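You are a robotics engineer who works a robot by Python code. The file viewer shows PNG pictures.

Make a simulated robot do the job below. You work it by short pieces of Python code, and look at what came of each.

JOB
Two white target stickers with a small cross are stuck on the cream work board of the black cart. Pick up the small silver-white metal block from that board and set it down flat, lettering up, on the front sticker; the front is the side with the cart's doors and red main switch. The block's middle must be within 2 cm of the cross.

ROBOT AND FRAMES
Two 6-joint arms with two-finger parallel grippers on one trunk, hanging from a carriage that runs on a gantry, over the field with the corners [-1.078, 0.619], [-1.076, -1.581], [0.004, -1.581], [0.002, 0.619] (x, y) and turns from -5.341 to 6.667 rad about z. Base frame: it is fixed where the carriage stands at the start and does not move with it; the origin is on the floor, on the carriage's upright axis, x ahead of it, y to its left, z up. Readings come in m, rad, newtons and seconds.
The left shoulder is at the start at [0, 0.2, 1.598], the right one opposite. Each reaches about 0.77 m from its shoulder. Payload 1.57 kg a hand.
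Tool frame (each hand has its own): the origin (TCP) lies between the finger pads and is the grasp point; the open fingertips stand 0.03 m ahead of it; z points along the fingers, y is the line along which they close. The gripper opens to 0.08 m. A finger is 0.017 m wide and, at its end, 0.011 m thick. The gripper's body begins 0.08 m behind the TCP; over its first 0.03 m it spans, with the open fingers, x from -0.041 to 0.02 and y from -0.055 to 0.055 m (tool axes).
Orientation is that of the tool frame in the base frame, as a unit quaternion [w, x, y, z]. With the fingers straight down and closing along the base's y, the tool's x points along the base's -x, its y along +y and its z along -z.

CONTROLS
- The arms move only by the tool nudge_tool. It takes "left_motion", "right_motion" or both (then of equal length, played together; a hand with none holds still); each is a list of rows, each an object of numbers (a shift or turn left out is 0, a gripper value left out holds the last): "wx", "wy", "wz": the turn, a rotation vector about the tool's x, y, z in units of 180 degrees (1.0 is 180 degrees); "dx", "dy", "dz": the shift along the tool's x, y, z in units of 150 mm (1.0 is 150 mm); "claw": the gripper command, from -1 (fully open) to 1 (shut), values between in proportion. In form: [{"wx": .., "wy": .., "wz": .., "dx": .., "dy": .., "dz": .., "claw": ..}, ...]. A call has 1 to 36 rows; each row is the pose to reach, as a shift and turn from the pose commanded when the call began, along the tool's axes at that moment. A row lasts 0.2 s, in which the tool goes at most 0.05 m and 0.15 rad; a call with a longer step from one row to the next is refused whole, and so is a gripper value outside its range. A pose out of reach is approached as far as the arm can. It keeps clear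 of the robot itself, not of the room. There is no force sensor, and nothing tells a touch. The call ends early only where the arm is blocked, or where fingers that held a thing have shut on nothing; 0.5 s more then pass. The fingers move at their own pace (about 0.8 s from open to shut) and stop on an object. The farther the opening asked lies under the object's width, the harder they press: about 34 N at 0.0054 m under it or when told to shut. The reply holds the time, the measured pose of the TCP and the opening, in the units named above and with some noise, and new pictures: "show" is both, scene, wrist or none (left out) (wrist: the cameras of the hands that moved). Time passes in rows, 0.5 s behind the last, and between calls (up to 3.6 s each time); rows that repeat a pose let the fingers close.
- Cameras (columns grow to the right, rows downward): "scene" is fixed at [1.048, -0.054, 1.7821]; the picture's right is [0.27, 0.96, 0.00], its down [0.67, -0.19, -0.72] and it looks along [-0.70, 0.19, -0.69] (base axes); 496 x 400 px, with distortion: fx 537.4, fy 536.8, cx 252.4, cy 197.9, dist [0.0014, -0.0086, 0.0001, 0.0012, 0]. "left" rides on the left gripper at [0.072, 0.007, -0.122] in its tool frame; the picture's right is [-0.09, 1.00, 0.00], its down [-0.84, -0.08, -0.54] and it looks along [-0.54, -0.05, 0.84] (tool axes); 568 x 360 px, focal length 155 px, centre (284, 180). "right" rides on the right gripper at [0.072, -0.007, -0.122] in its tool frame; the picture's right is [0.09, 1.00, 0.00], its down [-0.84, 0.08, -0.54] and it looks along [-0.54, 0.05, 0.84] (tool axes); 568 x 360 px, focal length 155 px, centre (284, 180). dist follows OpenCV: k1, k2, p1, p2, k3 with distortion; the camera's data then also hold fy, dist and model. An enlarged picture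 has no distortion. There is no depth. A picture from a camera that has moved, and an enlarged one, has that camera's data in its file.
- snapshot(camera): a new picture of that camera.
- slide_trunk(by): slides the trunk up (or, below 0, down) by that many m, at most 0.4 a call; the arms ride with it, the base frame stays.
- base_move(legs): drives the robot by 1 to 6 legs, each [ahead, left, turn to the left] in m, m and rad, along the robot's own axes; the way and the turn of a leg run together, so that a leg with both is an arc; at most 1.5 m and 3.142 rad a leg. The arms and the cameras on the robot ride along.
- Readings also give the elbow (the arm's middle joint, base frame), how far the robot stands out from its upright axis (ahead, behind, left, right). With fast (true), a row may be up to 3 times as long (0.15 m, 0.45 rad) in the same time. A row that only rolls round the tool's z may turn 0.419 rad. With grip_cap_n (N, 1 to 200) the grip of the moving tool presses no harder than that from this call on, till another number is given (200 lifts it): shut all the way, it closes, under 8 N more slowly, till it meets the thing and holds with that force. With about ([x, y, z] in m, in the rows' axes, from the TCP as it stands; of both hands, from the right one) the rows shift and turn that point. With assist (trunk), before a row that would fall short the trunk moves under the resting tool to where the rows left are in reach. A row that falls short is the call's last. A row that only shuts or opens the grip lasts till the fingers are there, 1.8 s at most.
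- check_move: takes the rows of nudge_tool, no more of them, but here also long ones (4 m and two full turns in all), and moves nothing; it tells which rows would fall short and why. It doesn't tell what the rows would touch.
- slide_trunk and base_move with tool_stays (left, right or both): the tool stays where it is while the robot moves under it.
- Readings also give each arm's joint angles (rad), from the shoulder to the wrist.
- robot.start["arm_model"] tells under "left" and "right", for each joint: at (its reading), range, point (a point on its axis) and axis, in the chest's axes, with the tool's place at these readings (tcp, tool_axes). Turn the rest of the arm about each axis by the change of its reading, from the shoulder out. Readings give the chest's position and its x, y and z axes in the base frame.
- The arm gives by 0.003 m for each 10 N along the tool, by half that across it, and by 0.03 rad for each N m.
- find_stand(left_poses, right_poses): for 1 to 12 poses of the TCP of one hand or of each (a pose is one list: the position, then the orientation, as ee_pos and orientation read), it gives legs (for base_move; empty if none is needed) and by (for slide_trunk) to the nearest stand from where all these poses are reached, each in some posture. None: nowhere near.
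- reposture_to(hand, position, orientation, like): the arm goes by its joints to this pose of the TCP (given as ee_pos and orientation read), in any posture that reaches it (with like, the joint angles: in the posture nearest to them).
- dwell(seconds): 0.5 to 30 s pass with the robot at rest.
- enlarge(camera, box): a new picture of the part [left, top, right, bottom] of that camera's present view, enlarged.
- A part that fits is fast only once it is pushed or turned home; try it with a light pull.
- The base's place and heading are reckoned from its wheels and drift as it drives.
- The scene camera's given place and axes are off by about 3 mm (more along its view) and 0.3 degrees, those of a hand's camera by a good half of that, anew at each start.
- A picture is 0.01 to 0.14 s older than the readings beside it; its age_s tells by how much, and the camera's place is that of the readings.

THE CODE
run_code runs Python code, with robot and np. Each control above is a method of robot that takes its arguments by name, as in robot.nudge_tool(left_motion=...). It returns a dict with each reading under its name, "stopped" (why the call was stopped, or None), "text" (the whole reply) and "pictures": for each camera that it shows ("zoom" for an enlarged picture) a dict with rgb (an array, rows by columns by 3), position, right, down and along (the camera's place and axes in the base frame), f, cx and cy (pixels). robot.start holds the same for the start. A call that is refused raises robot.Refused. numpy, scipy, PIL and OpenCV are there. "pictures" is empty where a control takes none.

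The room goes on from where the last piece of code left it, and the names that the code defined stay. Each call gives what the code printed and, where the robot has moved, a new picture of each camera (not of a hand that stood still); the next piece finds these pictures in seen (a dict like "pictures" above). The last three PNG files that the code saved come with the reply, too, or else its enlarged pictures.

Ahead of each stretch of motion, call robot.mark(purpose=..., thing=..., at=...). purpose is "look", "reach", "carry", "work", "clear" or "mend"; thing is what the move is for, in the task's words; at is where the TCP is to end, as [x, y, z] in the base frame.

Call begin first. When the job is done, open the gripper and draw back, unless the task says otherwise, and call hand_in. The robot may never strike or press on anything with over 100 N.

Request:
begin()

```text
The code runs in /workdir/runs/start0.
time_s: 0.0
left_ee_pos: [0.3214, 0.1998, 0.9997]
left_orientation: [0.248, 0.0, 0.969, 0.0]
left_opening: 0.0801
left_joint angles: [0.0, -0.124, 0.0, 1.421, 0.0, -0.796, 0.0]
left_elbow: [-0.005, 0.2015, 1.2947]
right_ee_pos: [0.3358, 0.0055, 0.9988]
right_orientation: [0.0, 0.0, 1.0, 0.001]
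right_opening: 0.0797
right_joint angles: [-0.55, 0.698, 0.0, 0.262, 0.0, -0.96, 0.55]
right_elbow: [0.1843, -0.0872, 1.3838]
trunk travel left (down, up): [-0.597, 0.039]
robot x, y, heading: [-0.0004, 0.0052, 0.001]
stands out: [0.386, 0.094, 0.263, 0.286]
chest position: [0.0005, -0.0005, 1.598]
chest axes: [[1.0, 0.0, 0.0], [0.0, 1.0, 0.0], [0.0, 0.0, 1.0]]
at 0 s; pictures: scene, right, left
```

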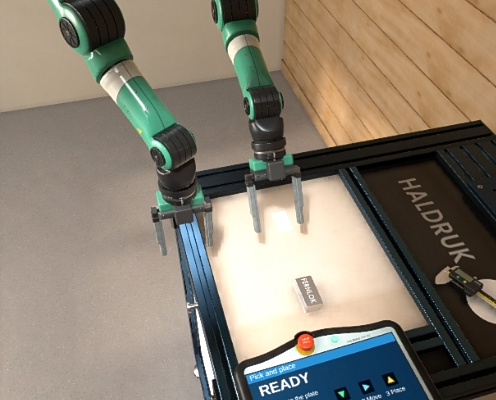

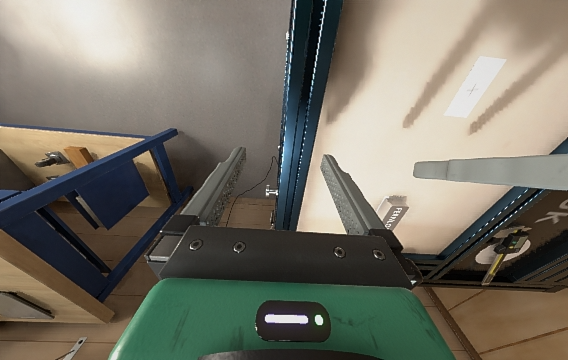

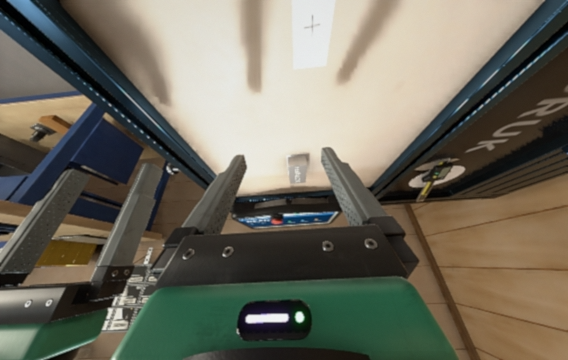

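```python
from PIL import Image
print(robot.start.keys())
print(robot.start['arm_model'])
for k,v in robot.start['pictures'].items():
    print(k,{a:b for a,b in v.items() if a!='rgb'})
r=robot.enlarge(camera='scene',box=[180,150,430,350])
z1=r['pictures']['zoom']; print({a:b for a,b in z1.items() if a!='rgb'}, z1['rgb'].shape)
r=robot.enlarge(camera='scene',box=[270,260,350,325])
z2=r['pictures']['zoom']
r=robot.enlarge(camera='scene',box=[140,260,300,400])
z3=r['pictures']['zoom']
```

```text
dict_keys(['stopped', 'text', 'time_s', 'left_ee_pos', 'left_orientation', 'left_opening', 'left_joint angles', 'left_elbow', 'right_ee_pos', 'right_orientation', 'right_opening', 'right_joint angles', 'right_elbow', 'trunk travel left (down, up)', 'robot x, y, heading', 'stands out', 'chest position', 'chest axes', 'pictures', 'arm_model'])
{'left': {'at': [0.0, -0.12392, 0.0, 1.42052, 0.0, -0.79657, -0.00017], 'range': [[-1.8675, 1.8675], [-1.15192, 2.16421], [0.0, 0.0], [0.03491, 2.56563], [-2.86234, 2.86234], [-0.95993, 2.00713], [-3.00197, 3.00197]], 'point': [[0.0, 0.1996, 0.0952], [0.0, 0.1996, 0.0], [-0.0112, 0.1996, -0.0902], [-0.0043, 0.1996, -0.3047], [0.0591, 0.1996, -0.3572], [0.213, 0.1996, -0.4005], [0.2466, 0.1996, -0.4619]], 'axis': [[0.0, 0.0, 1.0], [0.0, -1.0, 0.0], [0.0, 0.0, 0.0], [0.0, -1.0, 0.0], [-0.9627, 0.0, 0.2707], [0.0001, -1.0, 0.0], [-0.4795, 0.0, 0.8776]], 'slides': [False, False, False, False, False, False, False], 'tcp': [0.3209, 0.1996, -0.598], 'tool_axes': [[-0.8776, 0.0001, -0.4795], [0.0001, 1.0, 0.0], [0.4795, 0.0, -0.8776]]}, 'right': {'at': [-0.54926, 0.69831, 0.0, 0.26197, 0.0, -0.95993, 0.54926], 'range': [[-1.8675, 1.8675], [-1.15192, 2.16421], [0.0, 0.0], [0.03491, 2.56563], [-2.86234, 2.86234], [-0.95993, 2.00713], [-3.00197, 3.00197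]], 'point': [[0.0, -0.1996, 0.0952], [0.0, -0.1996, 0.0], [0.0498, -0.1691, -0.0696], [0.1879, -0.0845, -0.2105], [0.2241, -0.0624, -0.281], [0.3359, 0.006, -0.3727], [0.3359, 0.006, -0.4427]], 'axis': [[0.0, 0.0, -1.0], [0.5221, -0.8529, 0.0], [0.0, 0.0, 0.0], [0.5221, -0.8529, 0.0], [0.6988, 0.4277, -0.5734], [0.5221, -0.8529, 0.0], [0.0002, 0.0001, -1.0]], 'slides': [False, False, False, False, False, False, False], 'tcp': [0.3359, 0.006, -0.5977], 'tool_axes': [[-1.0, 0.0, -0.0002], [0.0, 1.0, 0.0001], [0.0002, 0.0001, -1.0]]}}
scene {'position': array([ 1.048 , -0.054 ,  1.7821]), 'right': array([0.2681, 0.9634, 0.    ]), 'down': array([ 0.6655, -0.1852, -0.723 ]), 'along': array([-0.6966,  0.1938, -0.6908]), 'f': 537.4, 'cx': 252.4, 'cy': 197.9, 'fy': 536.8, 'dist': array([ 0.0014, -0.0086,  0.0001,  0.0012,  0.    ]), 'model': 'radial', 'age_s': 0.124}
right {'position': array([ 0.2639, -0.    ,  1.1226]), 'right': array([-9.220e-02,  9.957e-01, -5.000e-04]), 'down': array([0.8369, 0.0778, 0.5419]), 'along': array([ 0.5396,  0.0495, -0.8404]), 'f': 155.4, 'cx': 284.0, 'cy': 180.0, 'age_s': 0.037}
left {'position': array([0.1983, 0.2063, 1.0718]), 'right': array([0.0823, 0.9956, 0.0446]), 'down': array([ 0.4745, -0.0785,  0.8768]), 'along': array([ 0.8764, -0.0511, -0.4788]), 'f': 155.4, 'cx': 284.0, 'cy': 180.0, 'age_s': 0.03}
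{'position': array([ 1.048 , -0.054 ,  1.7821]), 'right': array([0.2681, 0.9634, 0.    ]), 'down': array([ 0.6655, -0.1852, -0.723 ]), 'along': array([-0.6966,  0.1938, -0.6908]), 'f': 1057.7, 'cx': 144.6, 'cy': 94.3, 'age_s': 0.124} (394, 496, 3)
at 0 s; pictures: 002_zoom.png, 003_zoom.png, 004_zoom.png
```

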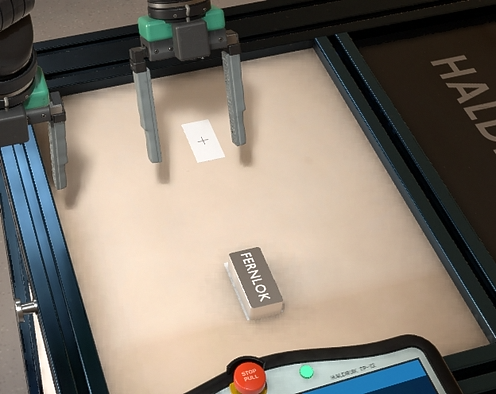

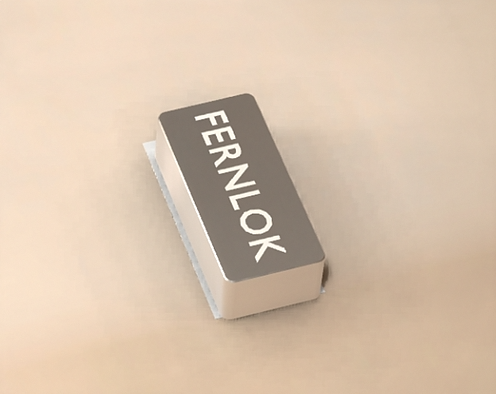

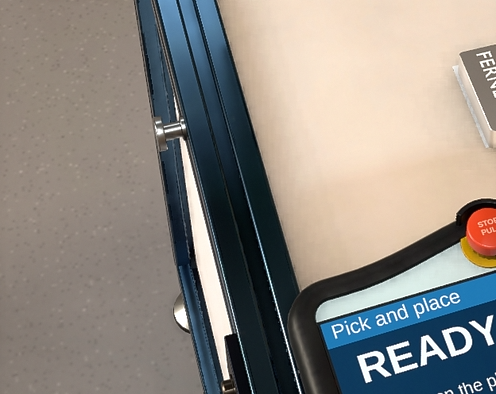

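```python
r=robot.enlarge(camera='right',box=[430,40,530,140]); zr1=r['pictures']['zoom']
r=robot.enlarge(camera='left',box=[260,130,340,200]); zl1=r['pictures']['zoom']
r=robot.enlarge(camera='scene',box=[255,195,315,245]); zs1=r['pictures']['zoom']
for z in (zr1,zl1,zs1,z2): print({a:b for a,b in z.items() if a!='rgb'}, z['rgb'].shape)
```

```text
{'position': array([ 0.2639, -0.    ,  1.1226]), 'right': array([-9.220e-02,  9.957e-01, -5.000e-04]), 'down': array([0.8369, 0.0778, 0.5419]), 'along': array([ 0.5396,  0.0495, -0.8404]), 'f': 559.5, 'cx': -421.6, 'cy': 504.0, 'age_s': 0.037} (360, 568, 3)
{'position': array([0.1983, 0.2063, 1.0718]), 'right': array([0.0823, 0.9956, 0.0446]), 'down': array([ 0.4745, -0.0785,  0.8768]), 'along': array([ 0.8764, -0.0511, -0.4788]), 'f': 799.2, 'cx': 201.7, 'cy': 257.1, 'age_s': 0.03} (360, 568, 3)
{'position': array([ 1.048 , -0.054 ,  1.7821]), 'right': array([0.2681, 0.9634, 0.    ]), 'down': array([ 0.6655, -0.1852, -0.723 ]), 'along': array([-0.6966,  0.1938, -0.6908]), 'f': 4234.5, 'cx': -9.0, 'cy': 22.6, 'age_s': 0.124} (394, 496, 3)
{'position': array([ 1.048 , -0.054 ,  1.7821]), 'right': array([0.2681, 0.9634, 0.    ]), 'down': array([ 0.6655, -0.1852, -0.723 ]), 'along': array([-0.6966,  0.1938, -0.6908]), 'f': 3257.3, 'cx': -100.9, 'cy': -377.0, 'age_s': 0.124} (394, 496, 3)
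at 0 s; pictures: 005_zoom.png, 006_zoom.png, 007_zoom.png
```

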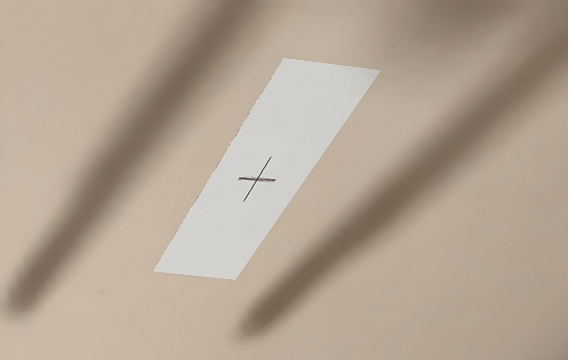

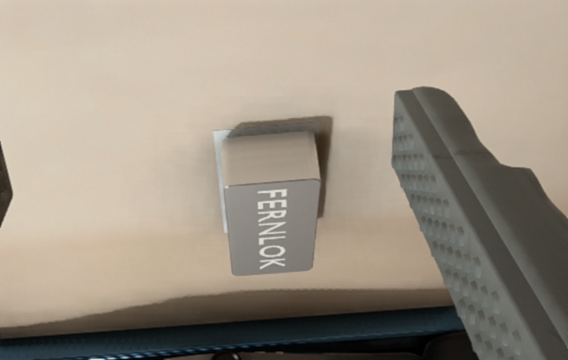

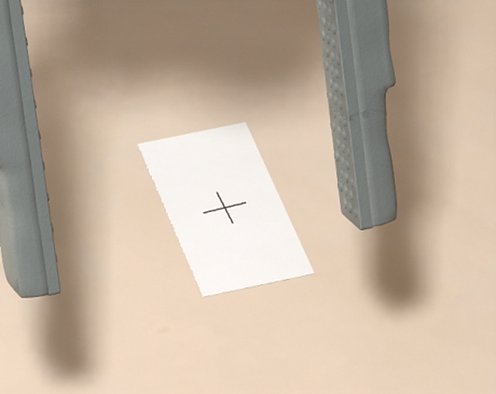

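```python
def ray(c,u,v):
    d=c['along']+c['right']*(u-c['cx'])/c['f']+c['down']*(v-c['cy'])/c.get('fy',c['f'])
    return np.array(c['position']),d/np.linalg.norm(d)
def tri(rs):
    A=np.zeros((3,3));b=np.zeros(3)
    for p,d in rs:
        M=np.eye(3)-np.outer(d,d);A+=M;b+=M@p
    x=np.linalg.solve(A,b)
    return x,[float(np.linalg.norm(np.cross(x-p,d))) for p,d in rs]
def onz(c,u,v,z):
    p,d=ray(c,u,v);return p+d*(z-p[2])/d[2]
def proj(c,X):
    d=np.array(X)-c['position'];z=d@c['along']
    return np.array([c['cx']+c['f']*(d@c['right'])/z,c['cy']+c.get('fy',c['f'])*(d@c['down'])/z])
np.set_printoptions(precision=4,suppress=True)
P=robot.start['pictures']
print('cross',tri([ray(zs1,224.7,207.5),ray(zr1,257,179.5),ray(P['left'],312.5,26)]))
print('cross',tri([ray(zs1,224.7,207.5),ray(zr1,257,179.5)]))
for a,b in [((137.5,144),(283.5,58)),((246,122.5),(380,70.5)),((314,273),(236,279.5)),((202.5,296.5),(153,271))]:
    print('st',tri([ray(zs1,*a),ray(zr1,*b)]))
# block top corners
for a,b in [((157,113),(223,185)),((251,92),(321,179)),((328,260),(313,270)),((228,283),(232,276))]:
    print('blk',tri([ray(z2,*a),ray(zl1,*b)]))
print('st2',tri([ray(z2,143,143),ray(zl1,213.5,130.5)]))
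r=robot.enlarge(camera='right',box=[230,0,370,240]); zr2=r['pictures']['zoom']
r=robot.enlarge(camera='left',box=[270,0,350,80]); zl2=r['pictures']['zoom']
r=robot.enlarge(camera='scene',box=[150,100,496,260]); zs2=r['pictures']['zoom']
```

```text
cross (array([0.2524, 0.2348, 0.9002]), [0.0026718411169488233, 0.0011380474183417613, 0.0017182204318088642])
cross (array([0.2519, 0.2367, 0.899 ]), [0.001689876472729715, 0.0016898764727297127])
st (array([0.2201, 0.2202, 0.8988]), [0.0015039011512845678, 0.0015039011512846111])
st (array([0.22  , 0.2537, 0.8984]), [0.0016003673179155904, 0.0016003673179156134])
st (array([0.2833, 0.2531, 0.8992]), [0.0017056331164312397, 0.0017056331164311636])
st (array([0.2834, 0.2198, 0.8993]), [0.0016908359919169088, 0.0016908359919168671])
blk (array([0.4276, 0.2043, 0.9199]), [0.0028470989158875535, 0.0028470989158875613])
blk (array([0.4284, 0.2374, 0.9202]), [0.0025095462906073282, 0.0025095462906074093])
blk (array([0.4978, 0.2379, 0.9194]), [0.0028474456140423583, 0.0028474456140423327])
blk (array([0.4972, 0.2041, 0.9195]), [0.003002843987713107, 0.0030028439877131273])
st2 (array([0.4235, 0.2021, 0.8994]), [0.0026119638212603437, 0.002611963821260353])
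at 0 s; pictures: 008_zoom.png, 009_zoom.png, 010_zoom.png
```

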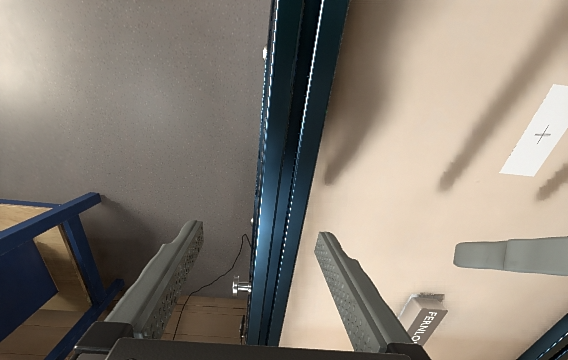

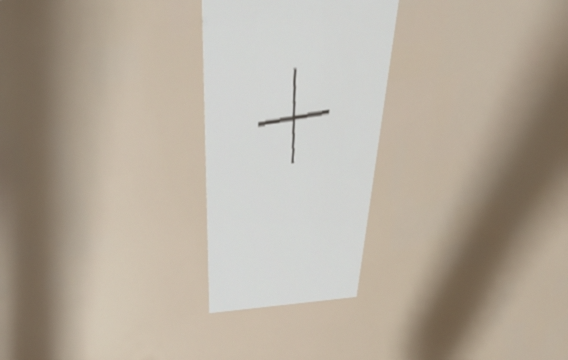

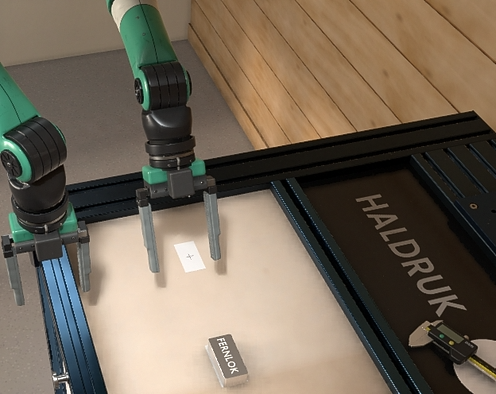

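```python
from scipy.spatial.transform import Rotation as Rot, Slerp
print('cross L+R',tri([ray(zl2,294,118),ray(zr1,257,179.5)]))
for z in (0.899,0.901):
    print(z,onz(zl2,294,118,z),onz(zr1,257,179.5,z),onz(zs1,224.7,207.5,z))
for b in [(223,185),(321,179),(313,270),(232,276)]: print('top L',onz(zl1,*b,0.9205))
print('estop',tri([ray(P['scene'],305,342),ray(P['left'],277,220)]))
for uv in [(213,195),(340,175),(428,325),(195,172),(480,121)]: print(uv,onz(P['scene'],*uv,0.90))
def Rq(q): return Rot.from_quat([q[1],q[2],q[3],q[0]])
def Rtool(tilt,yaw=0): return Rot.from_euler('z',yaw)*Rot.from_euler('y',np.pi-tilt)
def rows(p0,R0,poses,claws=None):
    out=[]
    for i,(p,R) in enumerate(poses):
        d=R0.inv().apply(np.array(p)-p0)/0.15; w=(R0.inv()*R).as_rotvec()/np.pi
        row=dict(dx=float(d[0]),dy=float(d[1]),dz=float(d[2]),wx=float(w[0]),wy=float(w[1]),wz=float(w[2]))
        if claws is not None and claws[i] is not None: row['claw']=float(claws[i])
        out.append(row)
    return out
p0=np.array(robot.start['left_ee_pos']);R0=Rq(robot.start['left_orientation'])
for t in (0.1,0.2,0.3,0.4,0.5):
    R=Rtool(t);ax=R.apply([0,0,1])
    g=np.array([0.463,0.219,0.912])-0.021*ax; pl=np.array([0.252,0.234,0.912])-0.021*ax
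    up=np.array([0,0,0.05])
    r=robot.check_move(left_motion=rows(p0,R0,[(g+up,R),(g,R),(g+up,R),(pl+up,R),(pl,R),(pl+1.6*up,R)]))
    print(t,g,r['text'])
r=robot.enlarge(camera='right',box=[255,150,305,235])
r=robot.enlarge(camera='left',box=[215,170,365,240])
r=robot.enlarge(camera='scene',box=[165,285,255,400])
```

```text
cross L+R (array([0.2526, 0.233 , 0.9004]), [0.0002631556199907316, 0.0002631556199905949])
0.899 [0.2528 0.2331 0.899 ] [0.2527 0.2346 0.899 ] [0.25  0.238 0.899]
0.901 [0.2521 0.2328 0.901 ] [0.2528 0.2325 0.901 ] [0.2518 0.2374 0.901 ]
top L [0.4254 0.2015 0.9205]
top L [0.4268 0.2348 0.9205]
top L [0.4939 0.2348 0.9205]
top L [0.4936 0.2013 0.9205]
estop (array([0.5967, 0.1622, 0.9702]), [0.002459379076233299, 0.002459379076233373])
(213, 195) [0.1236 0.1055 0.9   ]
(340, 175) [0.1374 0.4255 0.9   ]
(428, 325) [0.586  0.4216 0.9   ]
(195, 172) [0.0295 0.0803 0.9   ]
(480, 121) [0.029  0.8899 0.9   ]
0.1 [0.4609 0.219  0.9329] left hand would fall short: row 1, 2, 3, 4, 5, 6 (row 1: the arm is stretched; short by 0.039 m and 0.105 rad; no clear posture reaches the last pose from here; it does with the tool turned by [0.262, 0.0, 0.017] rad about the base axes; with assist the robot looks for a place from which the rows are in reach)
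0.2 [0.4588 0.219  0.9326] left hand would fall short: row 1, 2, 3, 4, 6 (row 1: the arm is stretched; short by 0.029 m and 0.052 rad; no clear posture reaches the last pose from here; it does with the tool turned by [0.262, 0.0, 0.052] rad about the base axes; with assist the robot looks for a place from which the rows are in reach)
0.3 [0.4568 0.219  0.9321] left hand would fall short: row 1, 2, 3, 4, 6 (row 1: the arm is stretched; short by 0.02 m and 0.035 rad; no clear posture reaches the last pose from here; it does with the tool turned by [0.244, 0.0, 0.07] rad about the base axes; with assist the robot looks for a place from which the rows are in reach)
0.4 [0.4548 0.219  0.9313] left hand would fall short: row 1, 2, 3 (row 1: the arm is stretched; short by 0.011 m and 0.0 rad; no clear posture reaches the last pose from here; it does with the tool turned by [-0.244, 0.0, -0.105] rad about the base axes; with assist the robot looks for a place from which the rows are in reach)
0.5 [0.4529 0.219  0.9304] left hand would fall short: row 2 (row 2: the arm is stretched; short by 0.051 m and 0.0 rad; another posture of the arm reaches the last pose; with assist the robot looks for a place from which the rows are in reach)
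at 0 s; pictures: scene, 016_zoom.png, 017_zoom.png, 018_zoom.png
```

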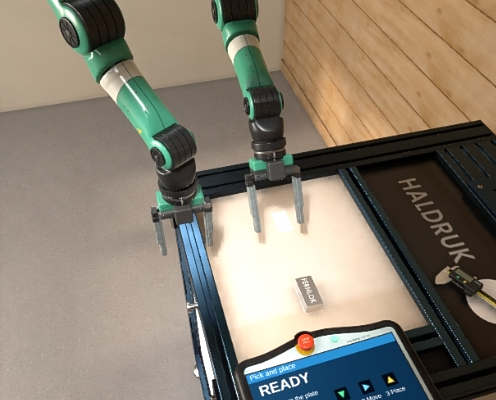

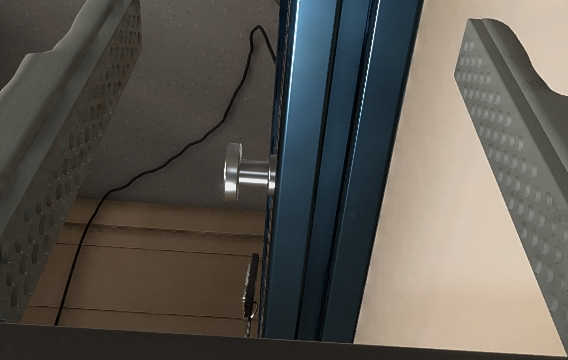

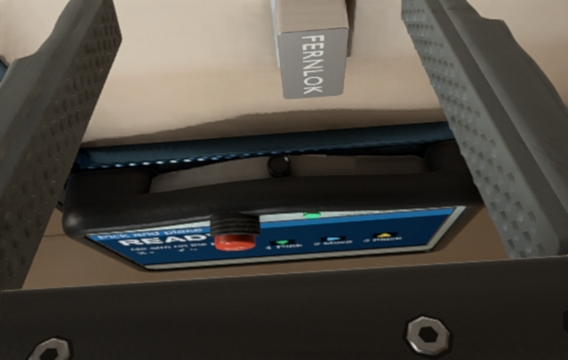

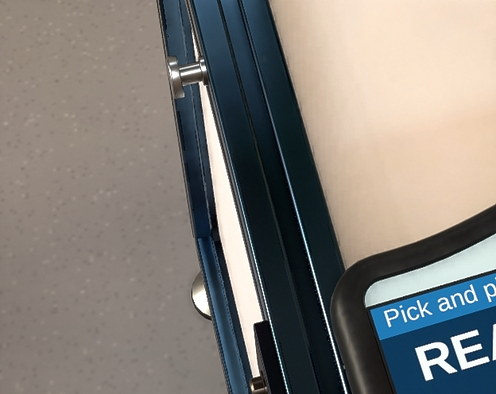

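```python
print('knob',tri([ray(P['scene'],190,305.5),ray(P['right'],267.5,190.5)]))
# outer edge of the frame under the right hand, for several heights
for z in (0.90,0.92):
    print(z,[onz(P['scene'],*uv,z) for uv in [(178,230),(196,305)]],[onz(P['right'],*uv,z) for uv in [(293,20),(279,180)]])
def ease(n): 
    s=np.arange(1,n+1)/n; return 3*s**2-2*s**3
def line(pa,Ra,pb,Rb,n):
    sl=Slerp([0,1],Rot.concatenate([Ra,Rb]))
    return [(pa+(pb-pa)*s,sl(min(s,1.0))) for s in ease(n)]
RL=Rtool(0.5);ax=RL.apply([0,0,1])
pr0=np.array(robot.start['right_ee_pos']);Rr0=Rq(robot.start['right_orientation'])
A=np.array([0.450,0.218,1.025])
B=np.array([0.365,-0.085,1.015]);RB=Rtool(0.2)
lm=rows(p0,R0,line(p0,R0,A,RL,7)); rm=rows(pr0,Rr0,line(pr0,Rr0,B,RB,7))
print(robot.check_move(left_motion=lm,right_motion=rm)['text'])
q=list(np.roll(RL.as_quat(),1))
print(robot.find_stand(left_poses=[[0.45,0.218,0.9335]+q,[0.45,0.218,0.965]+q,[0.242,0.233,0.965]+q,[0.242,0.233,0.9335]+q])['text'])
```

```text
knob (array([ 0.426 , -0.0104,  0.9079]), [0.003255995843031998, 0.003255995843031994])
0.9 [array([0.2141, 0.0053, 0.9   ]), array([0.4227, 0.0049, 0.9   ])] [array([0.2118, 0.0043, 0.9   ]), array([0.4076, 0.0046, 0.9   ])]
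0.92 [array([0.233, 0.004, 0.92 ]), array([0.4369, 0.0035, 0.92  ])] [array([0.2165, 0.0039, 0.92  ]), array([0.3947, 0.0042, 0.92  ])]
right hand would fall short: row 2, 3, 4, 5, 6, 7 (row 2: joint 3 at its end (1 is at the shoulder); short by 0.012 m and 0.017 rad; no clear posture reaches the last pose from here; it does with the tool turned by [0.175, -0.192, 0.035] rad about the base axes; with assist the robot looks for a place from which the rows are in reach)
legs: [[-0.0002, 0.225, 0.0], [0.0, 0.0, -0.262]]
by: -0.2
at 0 s; pictures: scene
```

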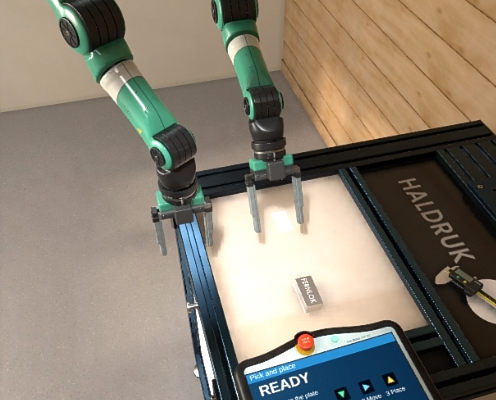

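```python
from scipy.optimize import least_squares
AM=robot.start['arm_model']
def fk(h,q):
    m=AM[h];p=np.array(m['tcp']);R=np.array(m['tool_axes']).T
    for i in range(6,-1,-1):
        a=np.array(m['axis'][i])
        if np.linalg.norm(a)<.5: continue
        M=Rot.from_rotvec(a/np.linalg.norm(a)*(q[i]-m['at'][i])).as_matrix();c=np.array(m['point'][i])
        p=c+M@(p-c);R=M@R
    return p,Rot.from_matrix(R)
def ik(h,p,R,chz,q0=None):
    q0=np.array(AM[h]['at'] if q0 is None else q0)
    def f(q):
        a,b=fk(h,q);return np.r_[a+[0,0,chz]-p,0.3*(b*R.inv()).as_rotvec(),q[2]]
    s=least_squares(f,q0);return s.x,round(float(np.linalg.norm(s.fun)),4)
print(fk('left',AM['left']['at'])[1].as_quat())
print('A',ik('left',A,RL,1.598))
for ch in (1.523,1.515):
  for p in ([0.45,0.218,0.9335],[0.45,0.218,0.965],[0.35,0.225,0.97],[0.28,0.23,0.97],[0.242,0.233,0.96],[0.242,0.233,0.9335]):
    print(ch,p,ik('left',np.array(p),RL,ch))
for B,t in (([0.365,-0.085,1.015],0.2),([0.36,-0.10,1.01],0.3),([0.34,-0.10,1.01],0.4),([0.336,-0.10,1.02],0.5)):
    B=np.array(B);RB=Rtool(t);print(B,t)
    for p,R in line(pr0,Rr0,B,RB,7): print('   ',ik('right',p,R,1.598))
    print(robot.check_move(left_motion=lm,right_motion=rows(pr0,Rr0,line(pr0,Rr0,B,RB,7)))['text'])
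```

```text
[ 0.      0.9689 -0.      0.2474]
A (array([ 0.0537,  0.3178,  0.    ,  0.9677,  0.0363, -0.7865, -0.0729]), 0.0)
1.523 [0.45, 0.218, 0.9335] (array([ 0.0537,  0.3594,  0.    ,  0.8218,  0.0408, -0.6822, -0.0789]), 0.0)
1.523 [0.45, 0.218, 0.965] (array([ 0.0537,  0.2913,  0.    ,  1.0771,  0.0337, -0.8694, -0.0689]), 0.0)
1.523 [0.35, 0.225, 0.97] (array([ 0.1045, -0.0721,  0.    ,  1.5676,  0.0595, -0.9986, -0.1241]), 0.0)
1.523 [0.28, 0.23, 0.97] (array([ 0.1748, -0.2947, -0.    ,  1.7687,  0.1003, -0.9828, -0.2096]), 0.0)
1.523 [0.242, 0.233, 0.96] (array([ 0.244 , -0.4013,  0.    ,  1.798 ,  0.1467, -0.9144, -0.3051]), 0.0)
1.523 [0.242, 0.233, 0.9335] (array([ 0.244 , -0.3698, -0.    ,  1.6585,  0.1609, -0.8078, -0.3268]), 0.0)
1.515 [0.45, 0.218, 0.9335] (array([ 0.0537,  0.3372, -0.    ,  0.8968,  0.0384, -0.735 , -0.0757]), 0.0)
1.515 [0.45, 0.218, 0.965] (array([ 0.0537,  0.2803,  0.    ,  1.1295,  0.0325, -0.9106, -0.0672]), 0.0)
1.515 [0.35, 0.225, 0.97] (array([ 0.1045, -0.0774,  0.    ,  1.6075,  0.0582, -1.0332, -0.1217]), 0.0)
1.515 [0.28, 0.23, 0.97] (array([ 0.1748, -0.3005,  0.    ,  1.8075,  0.0982, -1.0157, -0.2057]), 0.0)
1.515 [0.242, 0.233, 0.96] (array([ 0.244 , -0.409 ,  0.    ,  1.8379,  0.1432, -0.9463, -0.2992]), 0.0)
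1.515 [0.242, 0.233, 0.9335] (array([ 0.244 , -0.3803, -0.    ,  1.7019,  0.1561, -0.8402, -0.3198]), 0.0)
[ 0.365 -0.085  1.015] 0.2
    (array([-0.5376,  0.6146,  0.    ,  0.44  , -0.0047, -1.044 ,  0.5399]), 0.0)
    (array([-0.5116,  0.5205,  0.    ,  0.6373, -0.02  , -1.1224,  0.52  ]), 0.0)
    (array([-0.4743,  0.4407, -0.    ,  0.7954, -0.0379, -1.1656,  0.488 ]), 0.0)
    (array([-0.431 ,  0.3754, -0.    ,  0.9183, -0.0538, -1.1835,  0.4486]), 0.0)
    (array([-0.3889,  0.3264,  0.    ,  1.0065, -0.065 , -1.1848,  0.4089]), 0.0)
    (array([-0.3565,  0.2953,  0.    ,  1.0605, -0.0708, -1.1792,  0.3778]), 0.0)
    (array([-0.3436,  0.2842, -0.    ,  1.0794, -0.0726, -1.1758,  0.3652]), 0.0)
right hand would fall short: row 2, 3, 4, 5, 6, 7 (row 2: joint 3 at its end (1 is at the shoulder); short by 0.012 m and 0.017 rad; no clear posture reaches the last pose from here; it does with the tool turned by [0.175, -0.192, 0.035] rad about the base axes; with assist the robot looks for a place from which the rows are in reach)
[ 0.36 -0.1   1.01] 0.3
    (array([-0.5377,  0.5955, -0.    ,  0.4778, -0.0079, -1.0579,  0.5416]), 0.0)
    (array([-0.5118,  0.4826, -0.    ,  0.7018, -0.0306, -1.1318,  0.5241]), 0.0)
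    (array([-0.4734,  0.383 , -0.    ,  0.8809, -0.0574, -1.1587,  0.4936]), 0.0)
    (array([-0.427 ,  0.2992,  0.    ,  1.0173, -0.0813, -1.1513,  0.454 ]), 0.0)
    (array([-0.3799,  0.2348,  0.    ,  1.1117, -0.0977, -1.1242,  0.4123]), 0.0)
    (array([-0.3424,  0.1935, -0.    ,  1.1671, -0.1057, -1.095 ,  0.3783]), 0.0)
    (array([-0.3272,  0.1786,  0.    ,  1.186 , -0.1078, -1.0818,  0.3643]), 0.0)
right hand would fall short: row 2, 3, 4, 5, 6, 7 (row 2: joint 3 at its end (1 is at the shoulder); short by 0.016 m and 0.052 rad; no clear posture reaches the last pose from here; it does with the tool turned by [0.175, -0.192, 0.052] rad about the base axes; with assist the robot looks for a place from which the rows are in reach)
[ 0.34 -0.1   1.01] 0.4
    (array([-0.5409,  0.5738,  0.    ,  0.5213, -0.0111, -1.0751,  0.546 ]), 0.0)
    (array([-0.523 ,  0.4391,  0.    ,  0.7784, -0.0419, -1.1482,  0.5389]), 0.0)
    (array([-0.4955,  0.3159, -0.    ,  0.9844, -0.0801, -1.1621,  0.5222]), 0.0)
    (array([-0.4603,  0.2086,  0.    ,  1.1393, -0.1173, -1.132 ,  0.4986]), 0.0)
    (array([-0.422 ,  0.1237,  0.    ,  1.2439, -0.1467, -1.0775,  0.4727]), 0.0)
    (array([-0.3896,  0.0676, -0.    ,  1.303 , -0.1646, -1.0246,  0.4506]), 0.0)
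    (array([-0.3759,  0.0471,  0.    ,  1.3225, -0.1706, -1.0014,  0.4412]), 0.0)
right hand would fall short: row 2, 3, 4, 5, 6, 7 (row 2: joint 3 at its end (1 is at the shoulder); short by 0.016 m and 0.052 rad; no clear posture reaches the last pose from here; it does with the tool turned by [-0.244, 0.0, -0.105] rad about the base axes; with assist the robot looks for a place from which the rows are in reach)
[ 0.336 -0.1    1.02 ] 0.5
    (array([-0.5428,  0.5584,  0.    ,  0.5545, -0.0143, -1.0881,  0.5493]), 0.0)
    (array([-0.5302,  0.4096,  0.    ,  0.8372, -0.0531, -1.1607,  0.5493]), 0.0)
    (array([-0.5101,  0.2724, -0.    ,  1.0625, -0.103 , -1.1639,  0.5428]), 0.0)
    (array([-0.483 ,  0.1521, -0.    ,  1.2287, -0.1543, -1.1147,  0.5325]), 0.0)
    (array([-0.4518,  0.0561,  0.    ,  1.337 , -0.1988, -1.0373,  0.5223]), 0.0)
    (array([-0.4239, -0.0073,  0.    ,  1.3951, -0.2296, -0.9644,  0.5145]), 0.0)
    (array([-0.4117, -0.0304,  0.    ,  1.4134, -0.2411, -0.9328,  0.5113]), 0.0)
right hand would fall short: row 1, 2, 3, 4, 5, 6, 7 (row 1: joint 5 at its end (1 is at the shoulder); short by 0.005 m and 0.017 rad; another posture of the arm reaches the last pose; with assist the robot looks for a place from which the rows are in reach)
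at 0 s; pictures: scene
```

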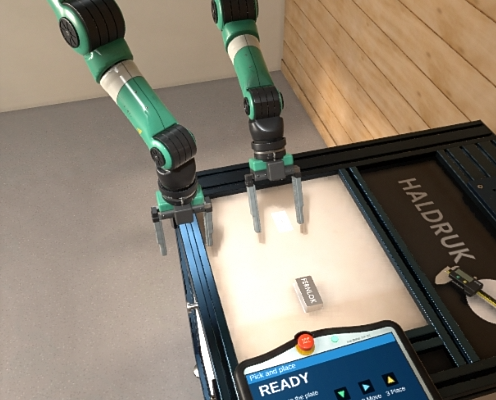

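```python
for t in (0.55,0.6,0.65):
  R=Rtool(t);ax=R.apply([0,0,1]);zt=0.903+0.03*np.cos(t)+0.0085*np.sin(t)
  print('tilt',t,zt)
  for p in ([0.448,0.218,zt],[0.448,0.218,zt+.03],[0.35,0.225,zt+.035],[0.28,0.23,zt+.035],[0.24,0.233,zt+.025],[0.24,0.233,zt]):
    print('  ',p,ik('left',np.array(p),R,1.528))
qa=np.array(AM['right']['at']);qb=np.array([-0.25,0.45,0,0.65,0,-0.85,0.25])
pf0,Rf0=fk('right',qa)
rp=[fk('right',qa+(qb-qa)*s) for s in ease(7)]
for p,R in rp: print(p+[0,0,1.598])
rm=rows(pf0,Rf0,rp)
RL=Rtool(0.6);ax=RL.apply([0,0,1])
A=np.array([0.447,0.218,1.022])
lm=rows(p0,R0,line(p0,R0,A,RL,7))
print(ik('left',A,RL,1.598))
print(robot.check_move(left_motion=lm,right_motion=rm)['text'])
```

```text
tilt 0.55 0.9330185771076958
   [0.448, 0.218, np.float64(0.9330185771076958)] (array([ 0.0556,  0.3337, -0.    ,  0.8095,  0.0519, -0.5946, -0.0905]), 0.0)
   [0.448, 0.218, np.float64(0.9630185771076958)] (array([ 0.0556,  0.2624, -0.    ,  1.0642,  0.0414, -0.7777, -0.077 ]), 0.0)
   [0.35, 0.225, np.float64(0.9680185771076958)] (array([ 0.1088, -0.0937, -0.    ,  1.5352,  0.0728, -0.8954, -0.1385]), 0.0)
   [0.28, 0.23, np.float64(0.9680185771076958)] (array([ 0.185 , -0.3141, -0.    ,  1.728 ,  0.1255, -0.8754, -0.2389]), 0.0)
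   [0.24, 0.233, np.float64(0.9580185771076958)] (array([ 0.2663, -0.4223,  0.    ,  1.7539,  0.1916, -0.8067, -0.362 ]), 0.0)
   [0.24, 0.233, np.float64(0.9330185771076958)] (array([ 0.2663, -0.3877,  0.    ,  1.6176,  0.2133, -0.7071, -0.3918]), 0.0)
tilt 0.6 0.9325595294711482
   [0.448, 0.218, np.float64(0.9325595294711482)] (array([ 0.0572,  0.3072, -0.    ,  0.8199,  0.0641, -0.5288, -0.1027]), 0.0)
   [0.448, 0.218, np.float64(0.9625595294711482)] (array([ 0.0572,  0.2346, -0.    ,  1.0755,  0.0495, -0.7115, -0.0848]), 0.0)
   [0.35, 0.225, np.float64(0.9675595294711482)] (array([ 0.1134, -0.1182, -0.    ,  1.531 ,  0.0876, -0.8177, -0.1538]), 0.0)
   [0.28, 0.23, np.float64(0.9675595294711482)] (array([ 0.1961, -0.3364, -0.    ,  1.7147,  0.155 , -0.7933, -0.2718]), 0.0)
   [0.24, 0.233, np.float64(0.9575595294711482)] (array([ 0.2874, -0.4414, -0.    ,  1.7345,  0.2431, -0.7273, -0.4225]), 0.0)
   [0.24, 0.233, np.float64(0.9325595294711482)] (array([ 0.2874, -0.4038,  0.    ,  1.5955,  0.2754, -0.6292, -0.4639]), 0.0)
tilt 0.65 0.9320265984052281
   [0.448, 0.218, np.float64(0.9320265984052281)] (array([ 0.0589,  0.2856,  0.    ,  0.8185,  0.081 , -0.4563, -0.1197]), 0.0)
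   [0.448, 0.218, np.float64(0.9620265984052281)] (array([ 0.0589,  0.2101,  0.    ,  1.0785,  0.0597, -0.6403, -0.0948]), 0.0)
   [0.35, 0.225, np.float64(0.9670265984052281)] (array([ 0.1182, -0.1402, -0.    ,  1.5209,  0.1064, -0.7369, -0.1732]), 0.0)
   [0.28, 0.23, np.float64(0.9670265984052281)] (array([ 0.2082, -0.356 , -0.    ,  1.6961,  0.1931, -0.7098, -0.314 ]), 0.0)
   [0.24, 0.233, np.float64(0.9570265984052281)] (array([ 0.3111, -0.4574, -0.    ,  1.7099,  0.3113, -0.6495, -0.5015]), 0.0)
   [0.24, 0.233, np.float64(0.9320265984052281)] (array([ 0.3111, -0.4167,  0.    ,  1.5677,  0.3599, -0.5537, -0.5604]), 0.0)
[0.3405 0.0011 0.9987]
[ 0.3519 -0.012   0.9949]
[ 0.366  -0.0311  0.9907]
[ 0.3796 -0.0533  0.9875]
[ 0.3902 -0.0749  0.9858]
[ 0.3968 -0.0913  0.9853]
[ 0.399  -0.0977  0.9853]
(array([ 0.0574,  0.2508,  0.    ,  1.0025,  0.0532, -0.6548, -0.0897]), 0.0)
every row is in reach
at 0 s; pictures: scene
```

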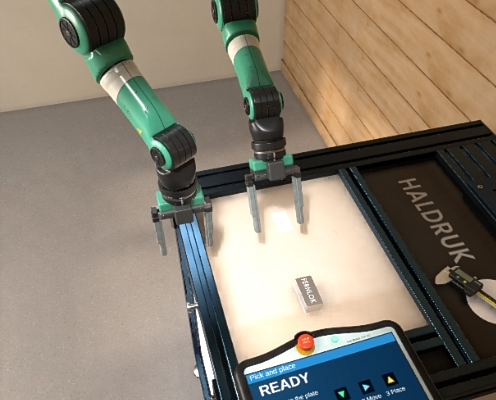

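```python
qb=np.array([-0.2,0.45,0,0.65,0,-0.85,0.2])
rp=[fk('right',qa+(qb-qa)*s) for s in ease(7)]
rm=rows(pf0,Rf0,rp)
print(robot.check_move(left_motion=lm,right_motion=rm)['text'])
robot.mark(purpose='reach',thing='small silver-white metal block',at=[0.447,0.218,0.933])
r=robot.nudge_tool(left_motion=lm,right_motion=rm)
print(r['text']);st=r
```

```text
every row is in reach
time_s: 2.0
left_ee_pos: [0.4477, 0.2183, 1.0236]
left_orientation: [0.296, 0.002, 0.955, 0.001]
left_opening: 0.0801
left_joint angles: [0.058, 0.248, 0.0, 1.014, 0.051, -0.663, -0.093]
left_elbow: [0.1032, 0.2073, 1.3138]
right_ee_pos: [0.403, -0.1171, 0.9851]
right_orientation: [0.122, 0.0, 0.992, 0.025]
right_opening: 0.0797
right_joint angles: [-0.199, 0.452, 0.0, 0.642, 0.0, -0.846, 0.199]
right_elbow: [0.1594, -0.169, 1.3393]
left joints allow a turn about the tool's z of: [2.793, -2.967]
right joints allow a turn about the tool's z of: [2.793, -3.142]
trunk travel left (down, up): [-0.597, 0.039]
robot x, y, heading: [-0.0004, 0.0052, 0.001]
stands out: [0.471, 0.094, 0.273, 0.274]
chest position: [0.0005, -0.0005, 1.5981]
chest axes: [[1.0, 0.0, 0.0], [0.0, 1.0, 0.0], [0.0, 0.0, 1.0]]
at 2 s; pictures: scene, right, left
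```

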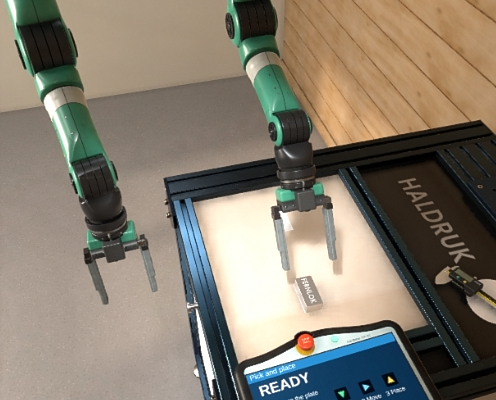

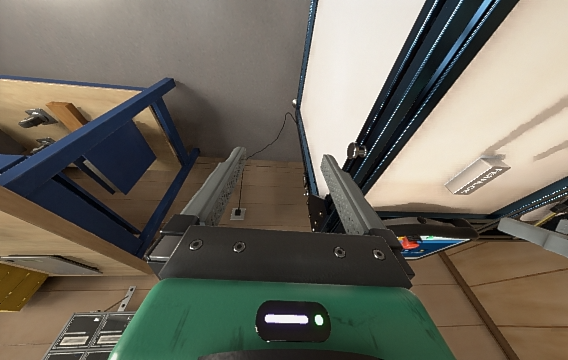

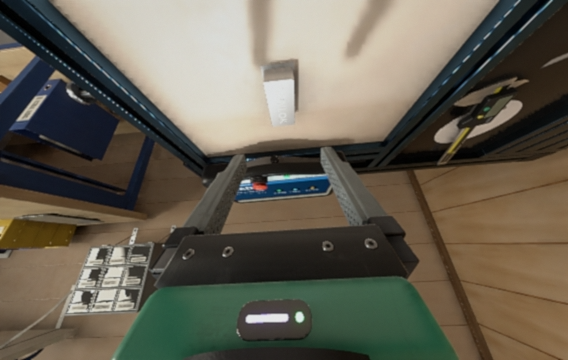

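```python
zl3=robot.enlarge(camera='left',box=[230,50,340,135])['pictures']['zoom']
zr3=robot.enlarge(camera='right',box=[430,145,525,205])['pictures']['zoom']
zs3=robot.enlarge(camera='scene',box=[145,150,275,255])['pictures']['zoom']
for z in (zl3,zr3): print({a:b for a,b in z.items() if a!='rgb'}, z['rgb'].shape)
```

```text
{'position': array([0.3194, 0.2247, 1.0825]), 'right': array([0.0796, 0.9953, 0.0543]), 'down': array([ 0.3851, -0.0809,  0.9193]), 'along': array([ 0.9194, -0.0523, -0.3898]), 'f': 658.2, 'cx': 279.8, 'cy': 550.6, 'age_s': 0.05} (360, 568, 3)
{'position': array([ 0.3044, -0.1294,  1.0852]), 'right': array([-0.096 ,  0.995 ,  0.0261]), 'down': array([0.6804, 0.0465, 0.7313]), 'along': array([ 0.7265,  0.0879, -0.6815]), 'f': 929.2, 'cx': -872.9, 'cy': 209.9, 'age_s': 0.024} (360, 568, 3)
at 2 s; pictures: 033_zoom.png, 034_zoom.png, 035_zoom.png
```

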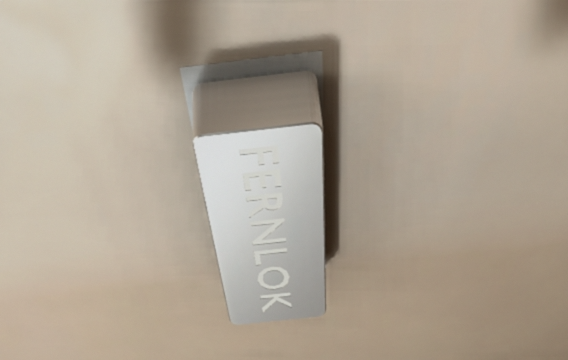

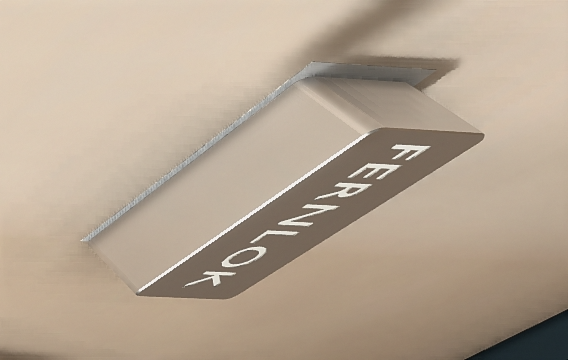

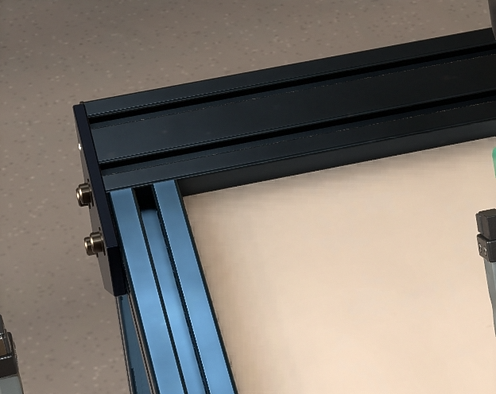

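```python
cs=[]
for a,b,c in [((191.5,138),(375,127),(223,185)),((322,122.5),(490,133),(321,179)),((326,315.5),(229,299.5),(313,270)),((231,325),(132,295.5),(232,276))]:
    x=tri([ray(zl3,*a),ray(zr3,*b),ray(zl1,*c)]);print(x,onz(zl3,*a,0.9205));cs.append(x[0])
print(np.mean(cs,0))
print('sticker',tri([ray(zl3,179.5,67.5),ray(zr3,312,61),ray(zl1,213.5,130.5)]),tri([ray(zl3,323,51),ray(zr3,437,69)]))
```

```text
(array([0.4302, 0.2019, 0.9187]), [0.0012557598519643126, 0.0005512009539804919, 0.0012347294491716564]) [0.4305 0.2022 0.9205]
(array([0.4301, 0.2353, 0.919 ]), [0.0010571853217634169, 0.000601249514494826, 0.000577528136877104]) [0.4303 0.2353 0.9205]
(array([0.499 , 0.2354, 0.9187]), [0.0006447893112304846, 0.00025193225222362053, 0.000739640095902135]) [0.498  0.2352 0.9205]
(array([0.4988, 0.2017, 0.9188]), [0.0007769216104749103, 0.00033999979153786846, 0.001011418085525646]) [0.498  0.2022 0.9205]
[0.4645 0.2186 0.9188]
sticker (array([0.4256, 0.1998, 0.8981]), [0.0009948513227337817, 0.0004431470745047039, 0.0009213641166456036]) (array([0.4257, 0.2373, 0.8988]), [0.0007539177815760678, 0.0007539177815761467])
at 2 s; pictures: none, as the robot has not moved
```

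```python
robot.mark(purpose='reach',thing='small silver-white metal block',at=[0.450,0.2186,0.9326])
r=robot.slide_trunk(by=-0.07);print(r['text']);st=r
```

```text
time_s: 3.6
left_ee_pos: [0.4456, 0.2183, 0.9545]
left_orientation: [0.296, 0.002, 0.955, 0.001]
left_opening: 0.0801
left_joint angles: [0.058, 0.246, 0.0, 1.016, 0.052, -0.663, -0.093]
left_elbow: [0.108, 0.2044, 1.2446]
right_ee_pos: [0.4032, -0.1186, 0.9141]
right_orientation: [0.122, 0.0, 0.992, 0.024]
right_opening: 0.0797
right_joint angles: [-0.199, 0.454, 0.0, 0.644, 0.0, -0.848, 0.199]
right_elbow: [0.157, -0.1659, 1.2708]
trunk travel left (down, up): [-0.527, 0.109]
robot x, y, heading: [-0.0004, 0.0052, 0.001]
stands out: [0.471, 0.094, 0.273, 0.274]
chest position: [-0.0013, -0.0001, 1.5276]
chest axes: [[1.0, 0.0, 0.0], [0.0, 1.0, 0.0], [0.0, 0.0, 1.0]]
at 4 s; pictures: scene, right, left
```

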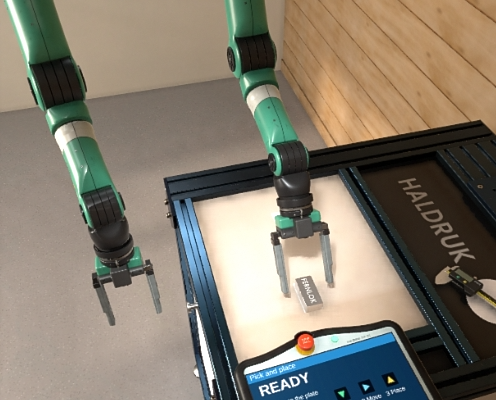

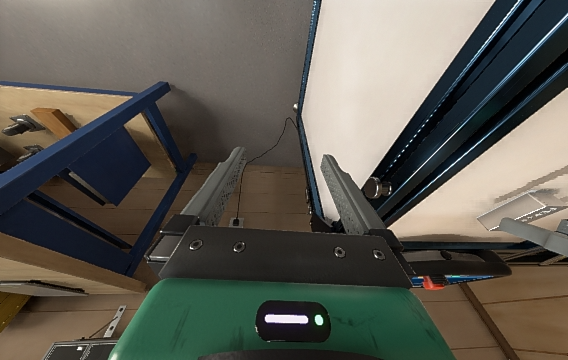

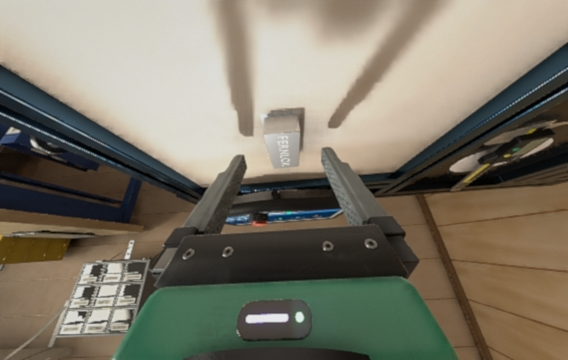

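```python
pc=np.array([0.4468,0.2183,0.9536]);G=np.array([0.450,0.2186,0.9326])
ps=line(pc,RL,G,RL,3)+[(G,RL)]
m=rows(pc,RL,ps,[None,None,None,1])
c=robot.check_move(left_motion=m);print(c['text'])
if 'every row is in reach' in c['text']:
    r=robot.nudge_tool(left_motion=m);print(r['text']);st=r
```

```text
every row is in reach
time_s: 5.6
left_ee_pos: [0.4511, 0.2189, 0.9357]
left_orientation: [0.296, 0.002, 0.955, -0.002]
left_opening: 0.033
left_joint angles: [0.059, 0.312, 0.0, 0.82, 0.073, -0.534, -0.113]
left_elbow: [0.1227, 0.2083, 1.2485]
right_ee_pos: [0.4032, -0.1185, 0.914]
right_orientation: [0.122, 0.001, 0.992, 0.025]
right_opening: 0.0797
right_joint angles: [-0.199, 0.452, 0.0, 0.642, 0.0, -0.846, 0.199]
right_elbow: [0.157, -0.1659, 1.2708]
left joints allow a turn about the tool's z of: [2.793, -3.142]
trunk travel left (down, up): [-0.527, 0.109]
robot x, y, heading: [-0.0004, 0.0052, 0.001]
stands out: [0.475, 0.094, 0.266, 0.274]
chest position: [-0.0013, -0.0001, 1.5277]
chest axes: [[1.0, 0.0, 0.0], [0.0, 1.0, 0.0001], [0.0, -0.0001, 1.0]]
at 6 s; pictures: scene, left
```

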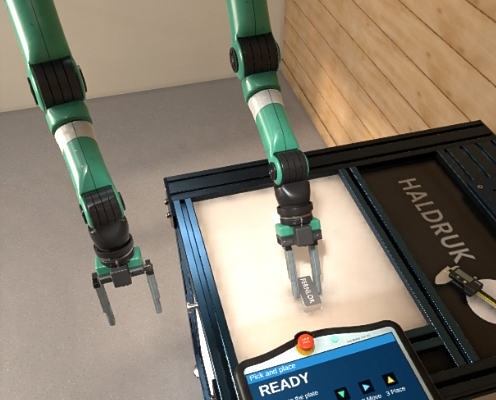

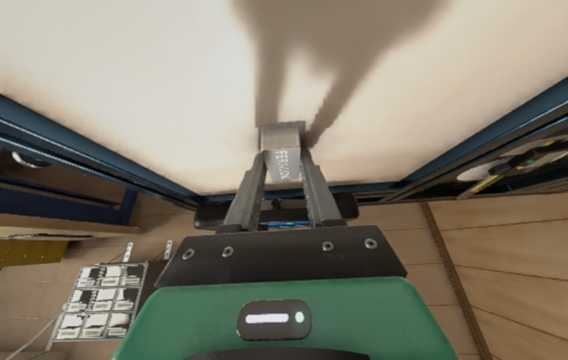

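```python
a=robot.enlarge(camera='scene',box=[270,260,350,325]);zs4=a['pictures']['zoom']
zr4=robot.enlarge(camera='right',box=[465,180,565,245])['pictures']['zoom']
zl4=robot.enlarge(camera='left',box=[225,110,345,195])['pictures']['zoom']
print(fk('left',st['left_joint angles'])[0]+st['chest position'])
print(zl4['position'],seen['left']['position'])
```

```text
[0.4487 0.2177 0.9338]
[0.3225 0.2267 0.9932] [0.3225 0.2267 0.9932]
at 6 s; pictures: 041_zoom.png, 042_zoom.png, 043_zoom.png
```

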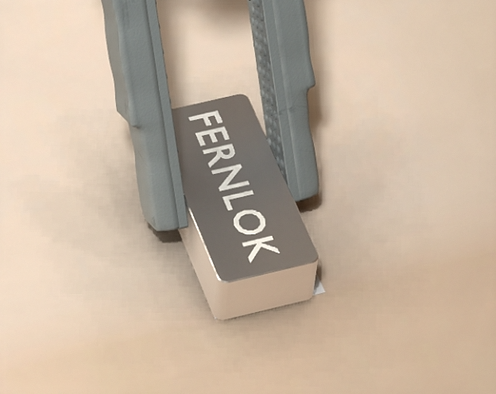

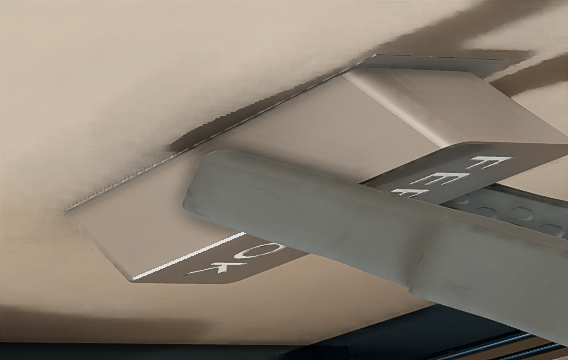

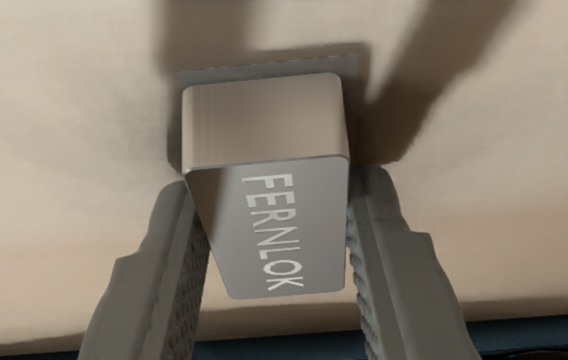

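```python
D=np.array([-0.211,0.0168,-0.0005]);T=G+D
fr=[0,0.015,0.08,0.20,0.35,0.52,0.68,0.82,0.92,0.98,1,1,1,1]
hz=[0.006,0.018,0.028,0.033,0.035,0.035,0.034,0.031,0.026,0.019,0.011,0.005,0.0015,0]
ps=[(G+D*f+np.array([0,0,h]),RL) for f,h in zip(fr,hz)]
m=rows(G,RL,ps)
c=robot.check_move(left_motion=m);print(c['text'])
if 'every row is in reach' in c['text']:
    robot.mark(purpose='carry',thing='small silver-white metal block, to the front sticker',at=[float(v) for v in T])
    r=robot.nudge_tool(left_motion=m);print(r['text']);st=r
    zs5=robot.enlarge(camera='scene',box=[245,185,325,250])['pictures']['zoom']
    zl5=robot.enlarge(camera='left',box=[225,110,345,195])['pictures']['zoom']
```

```text
every row is in reach
time_s: 7.7
left_ee_pos: [0.2722, 0.232, 0.9637]
left_orientation: [0.296, 0.002, 0.955, -0.002]
left_opening: 0.0003
left_joint angles: [0.223, -0.354, 0.0, 1.71, 0.188, -0.777, -0.321]
left_elbow: [-0.0743, 0.1817, 1.2329]
right_ee_pos: [0.4033, -0.1186, 0.9141]
right_orientation: [0.121, 0.001, 0.992, 0.025]
right_opening: 0.0797
right_joint angles: [-0.199, 0.454, 0.0, 0.644, 0.0, -0.848, 0.199]
right_elbow: [0.1606, -0.1659, 1.2682]
left joints allow a turn about the tool's z of: [2.618, -3.316]
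trunk travel left (down, up): [-0.527, 0.109]
robot x, y, heading: [-0.0004, 0.0052, 0.001]
stands out: [0.424, 0.133, 0.277, 0.274]
chest position: [-0.0013, -0.0001, 1.5276]
chest axes: [[1.0, 0.0, 0.0], [0.0, 1.0, 0.0], [0.0, 0.0, 1.0]]
stopped in row 9 (left hand): the held thing left the tool; the commanded pose is now the measured one
at 8 s; pictures: scene, left, 046_zoom.png, 047_zoom.png
```

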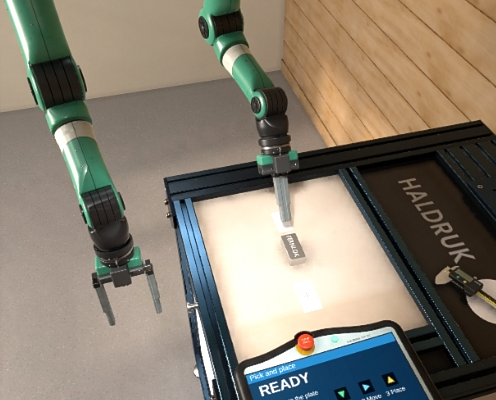

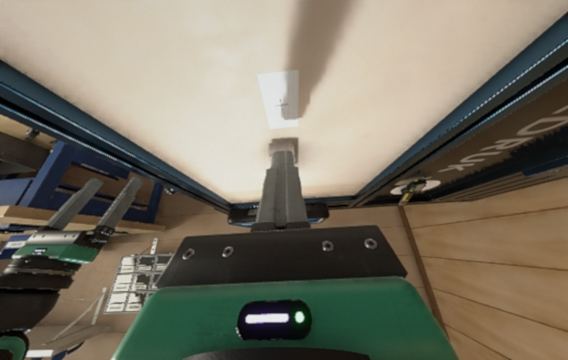

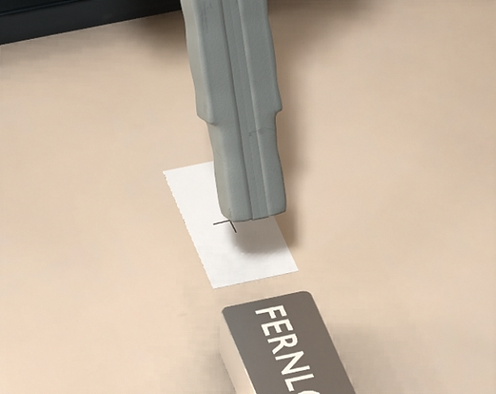

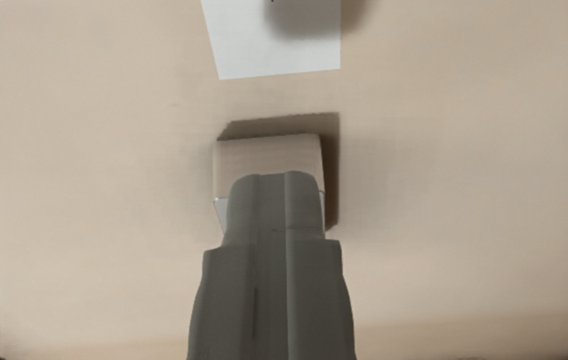

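```python
def ony(c,u,v,y):
    p,d=ray(c,u,v);return p+d*(y-p[1])/d[1]
print('old tip',tri([ray(zr4,181,207),ray(zs4,149,228)]))
for y in (0.189,0.192): print(y,ony(zr4,203,150,y),ony(zr4,180,208,y))
print('old block side',ony(zr4,447,147,0.2),ony(zr4,130,281,0.2),ony(zr4,350,70,0.2),ony(zr4,67,214,0.2))
zs6=robot.enlarge(camera='scene',box=[255,212,335,277])['pictures']['zoom']
s=robot.snapshot(camera='right');sr=s['pictures']['right']
c=proj(sr,[0.33,0.225,0.915]);print(c)
Image.fromarray(sr['rgb']).save('r.png')
Image.fromarray(zs6['rgb']).resize((992,788),Image.LANCZOS).save('s6.png')
print(s['text'])
```

```text
old tip (array([0.4694, 0.1897, 0.9139]), [0.002696836508388727, 0.002696836508388621])
0.189 [0.4588 0.189  0.9034] [0.4719 0.189  0.9122]
0.192 [0.4602 0.192  0.9023] [0.4734 0.192  0.9112]
old block side [0.4331 0.2    0.9189] [0.4992 0.2    0.9188] [0.4321 0.2    0.8984] [0.4989 0.2    0.8986]
[745.8574 126.7049]
taken
at 8 s; pictures: r.png, s6.png
```

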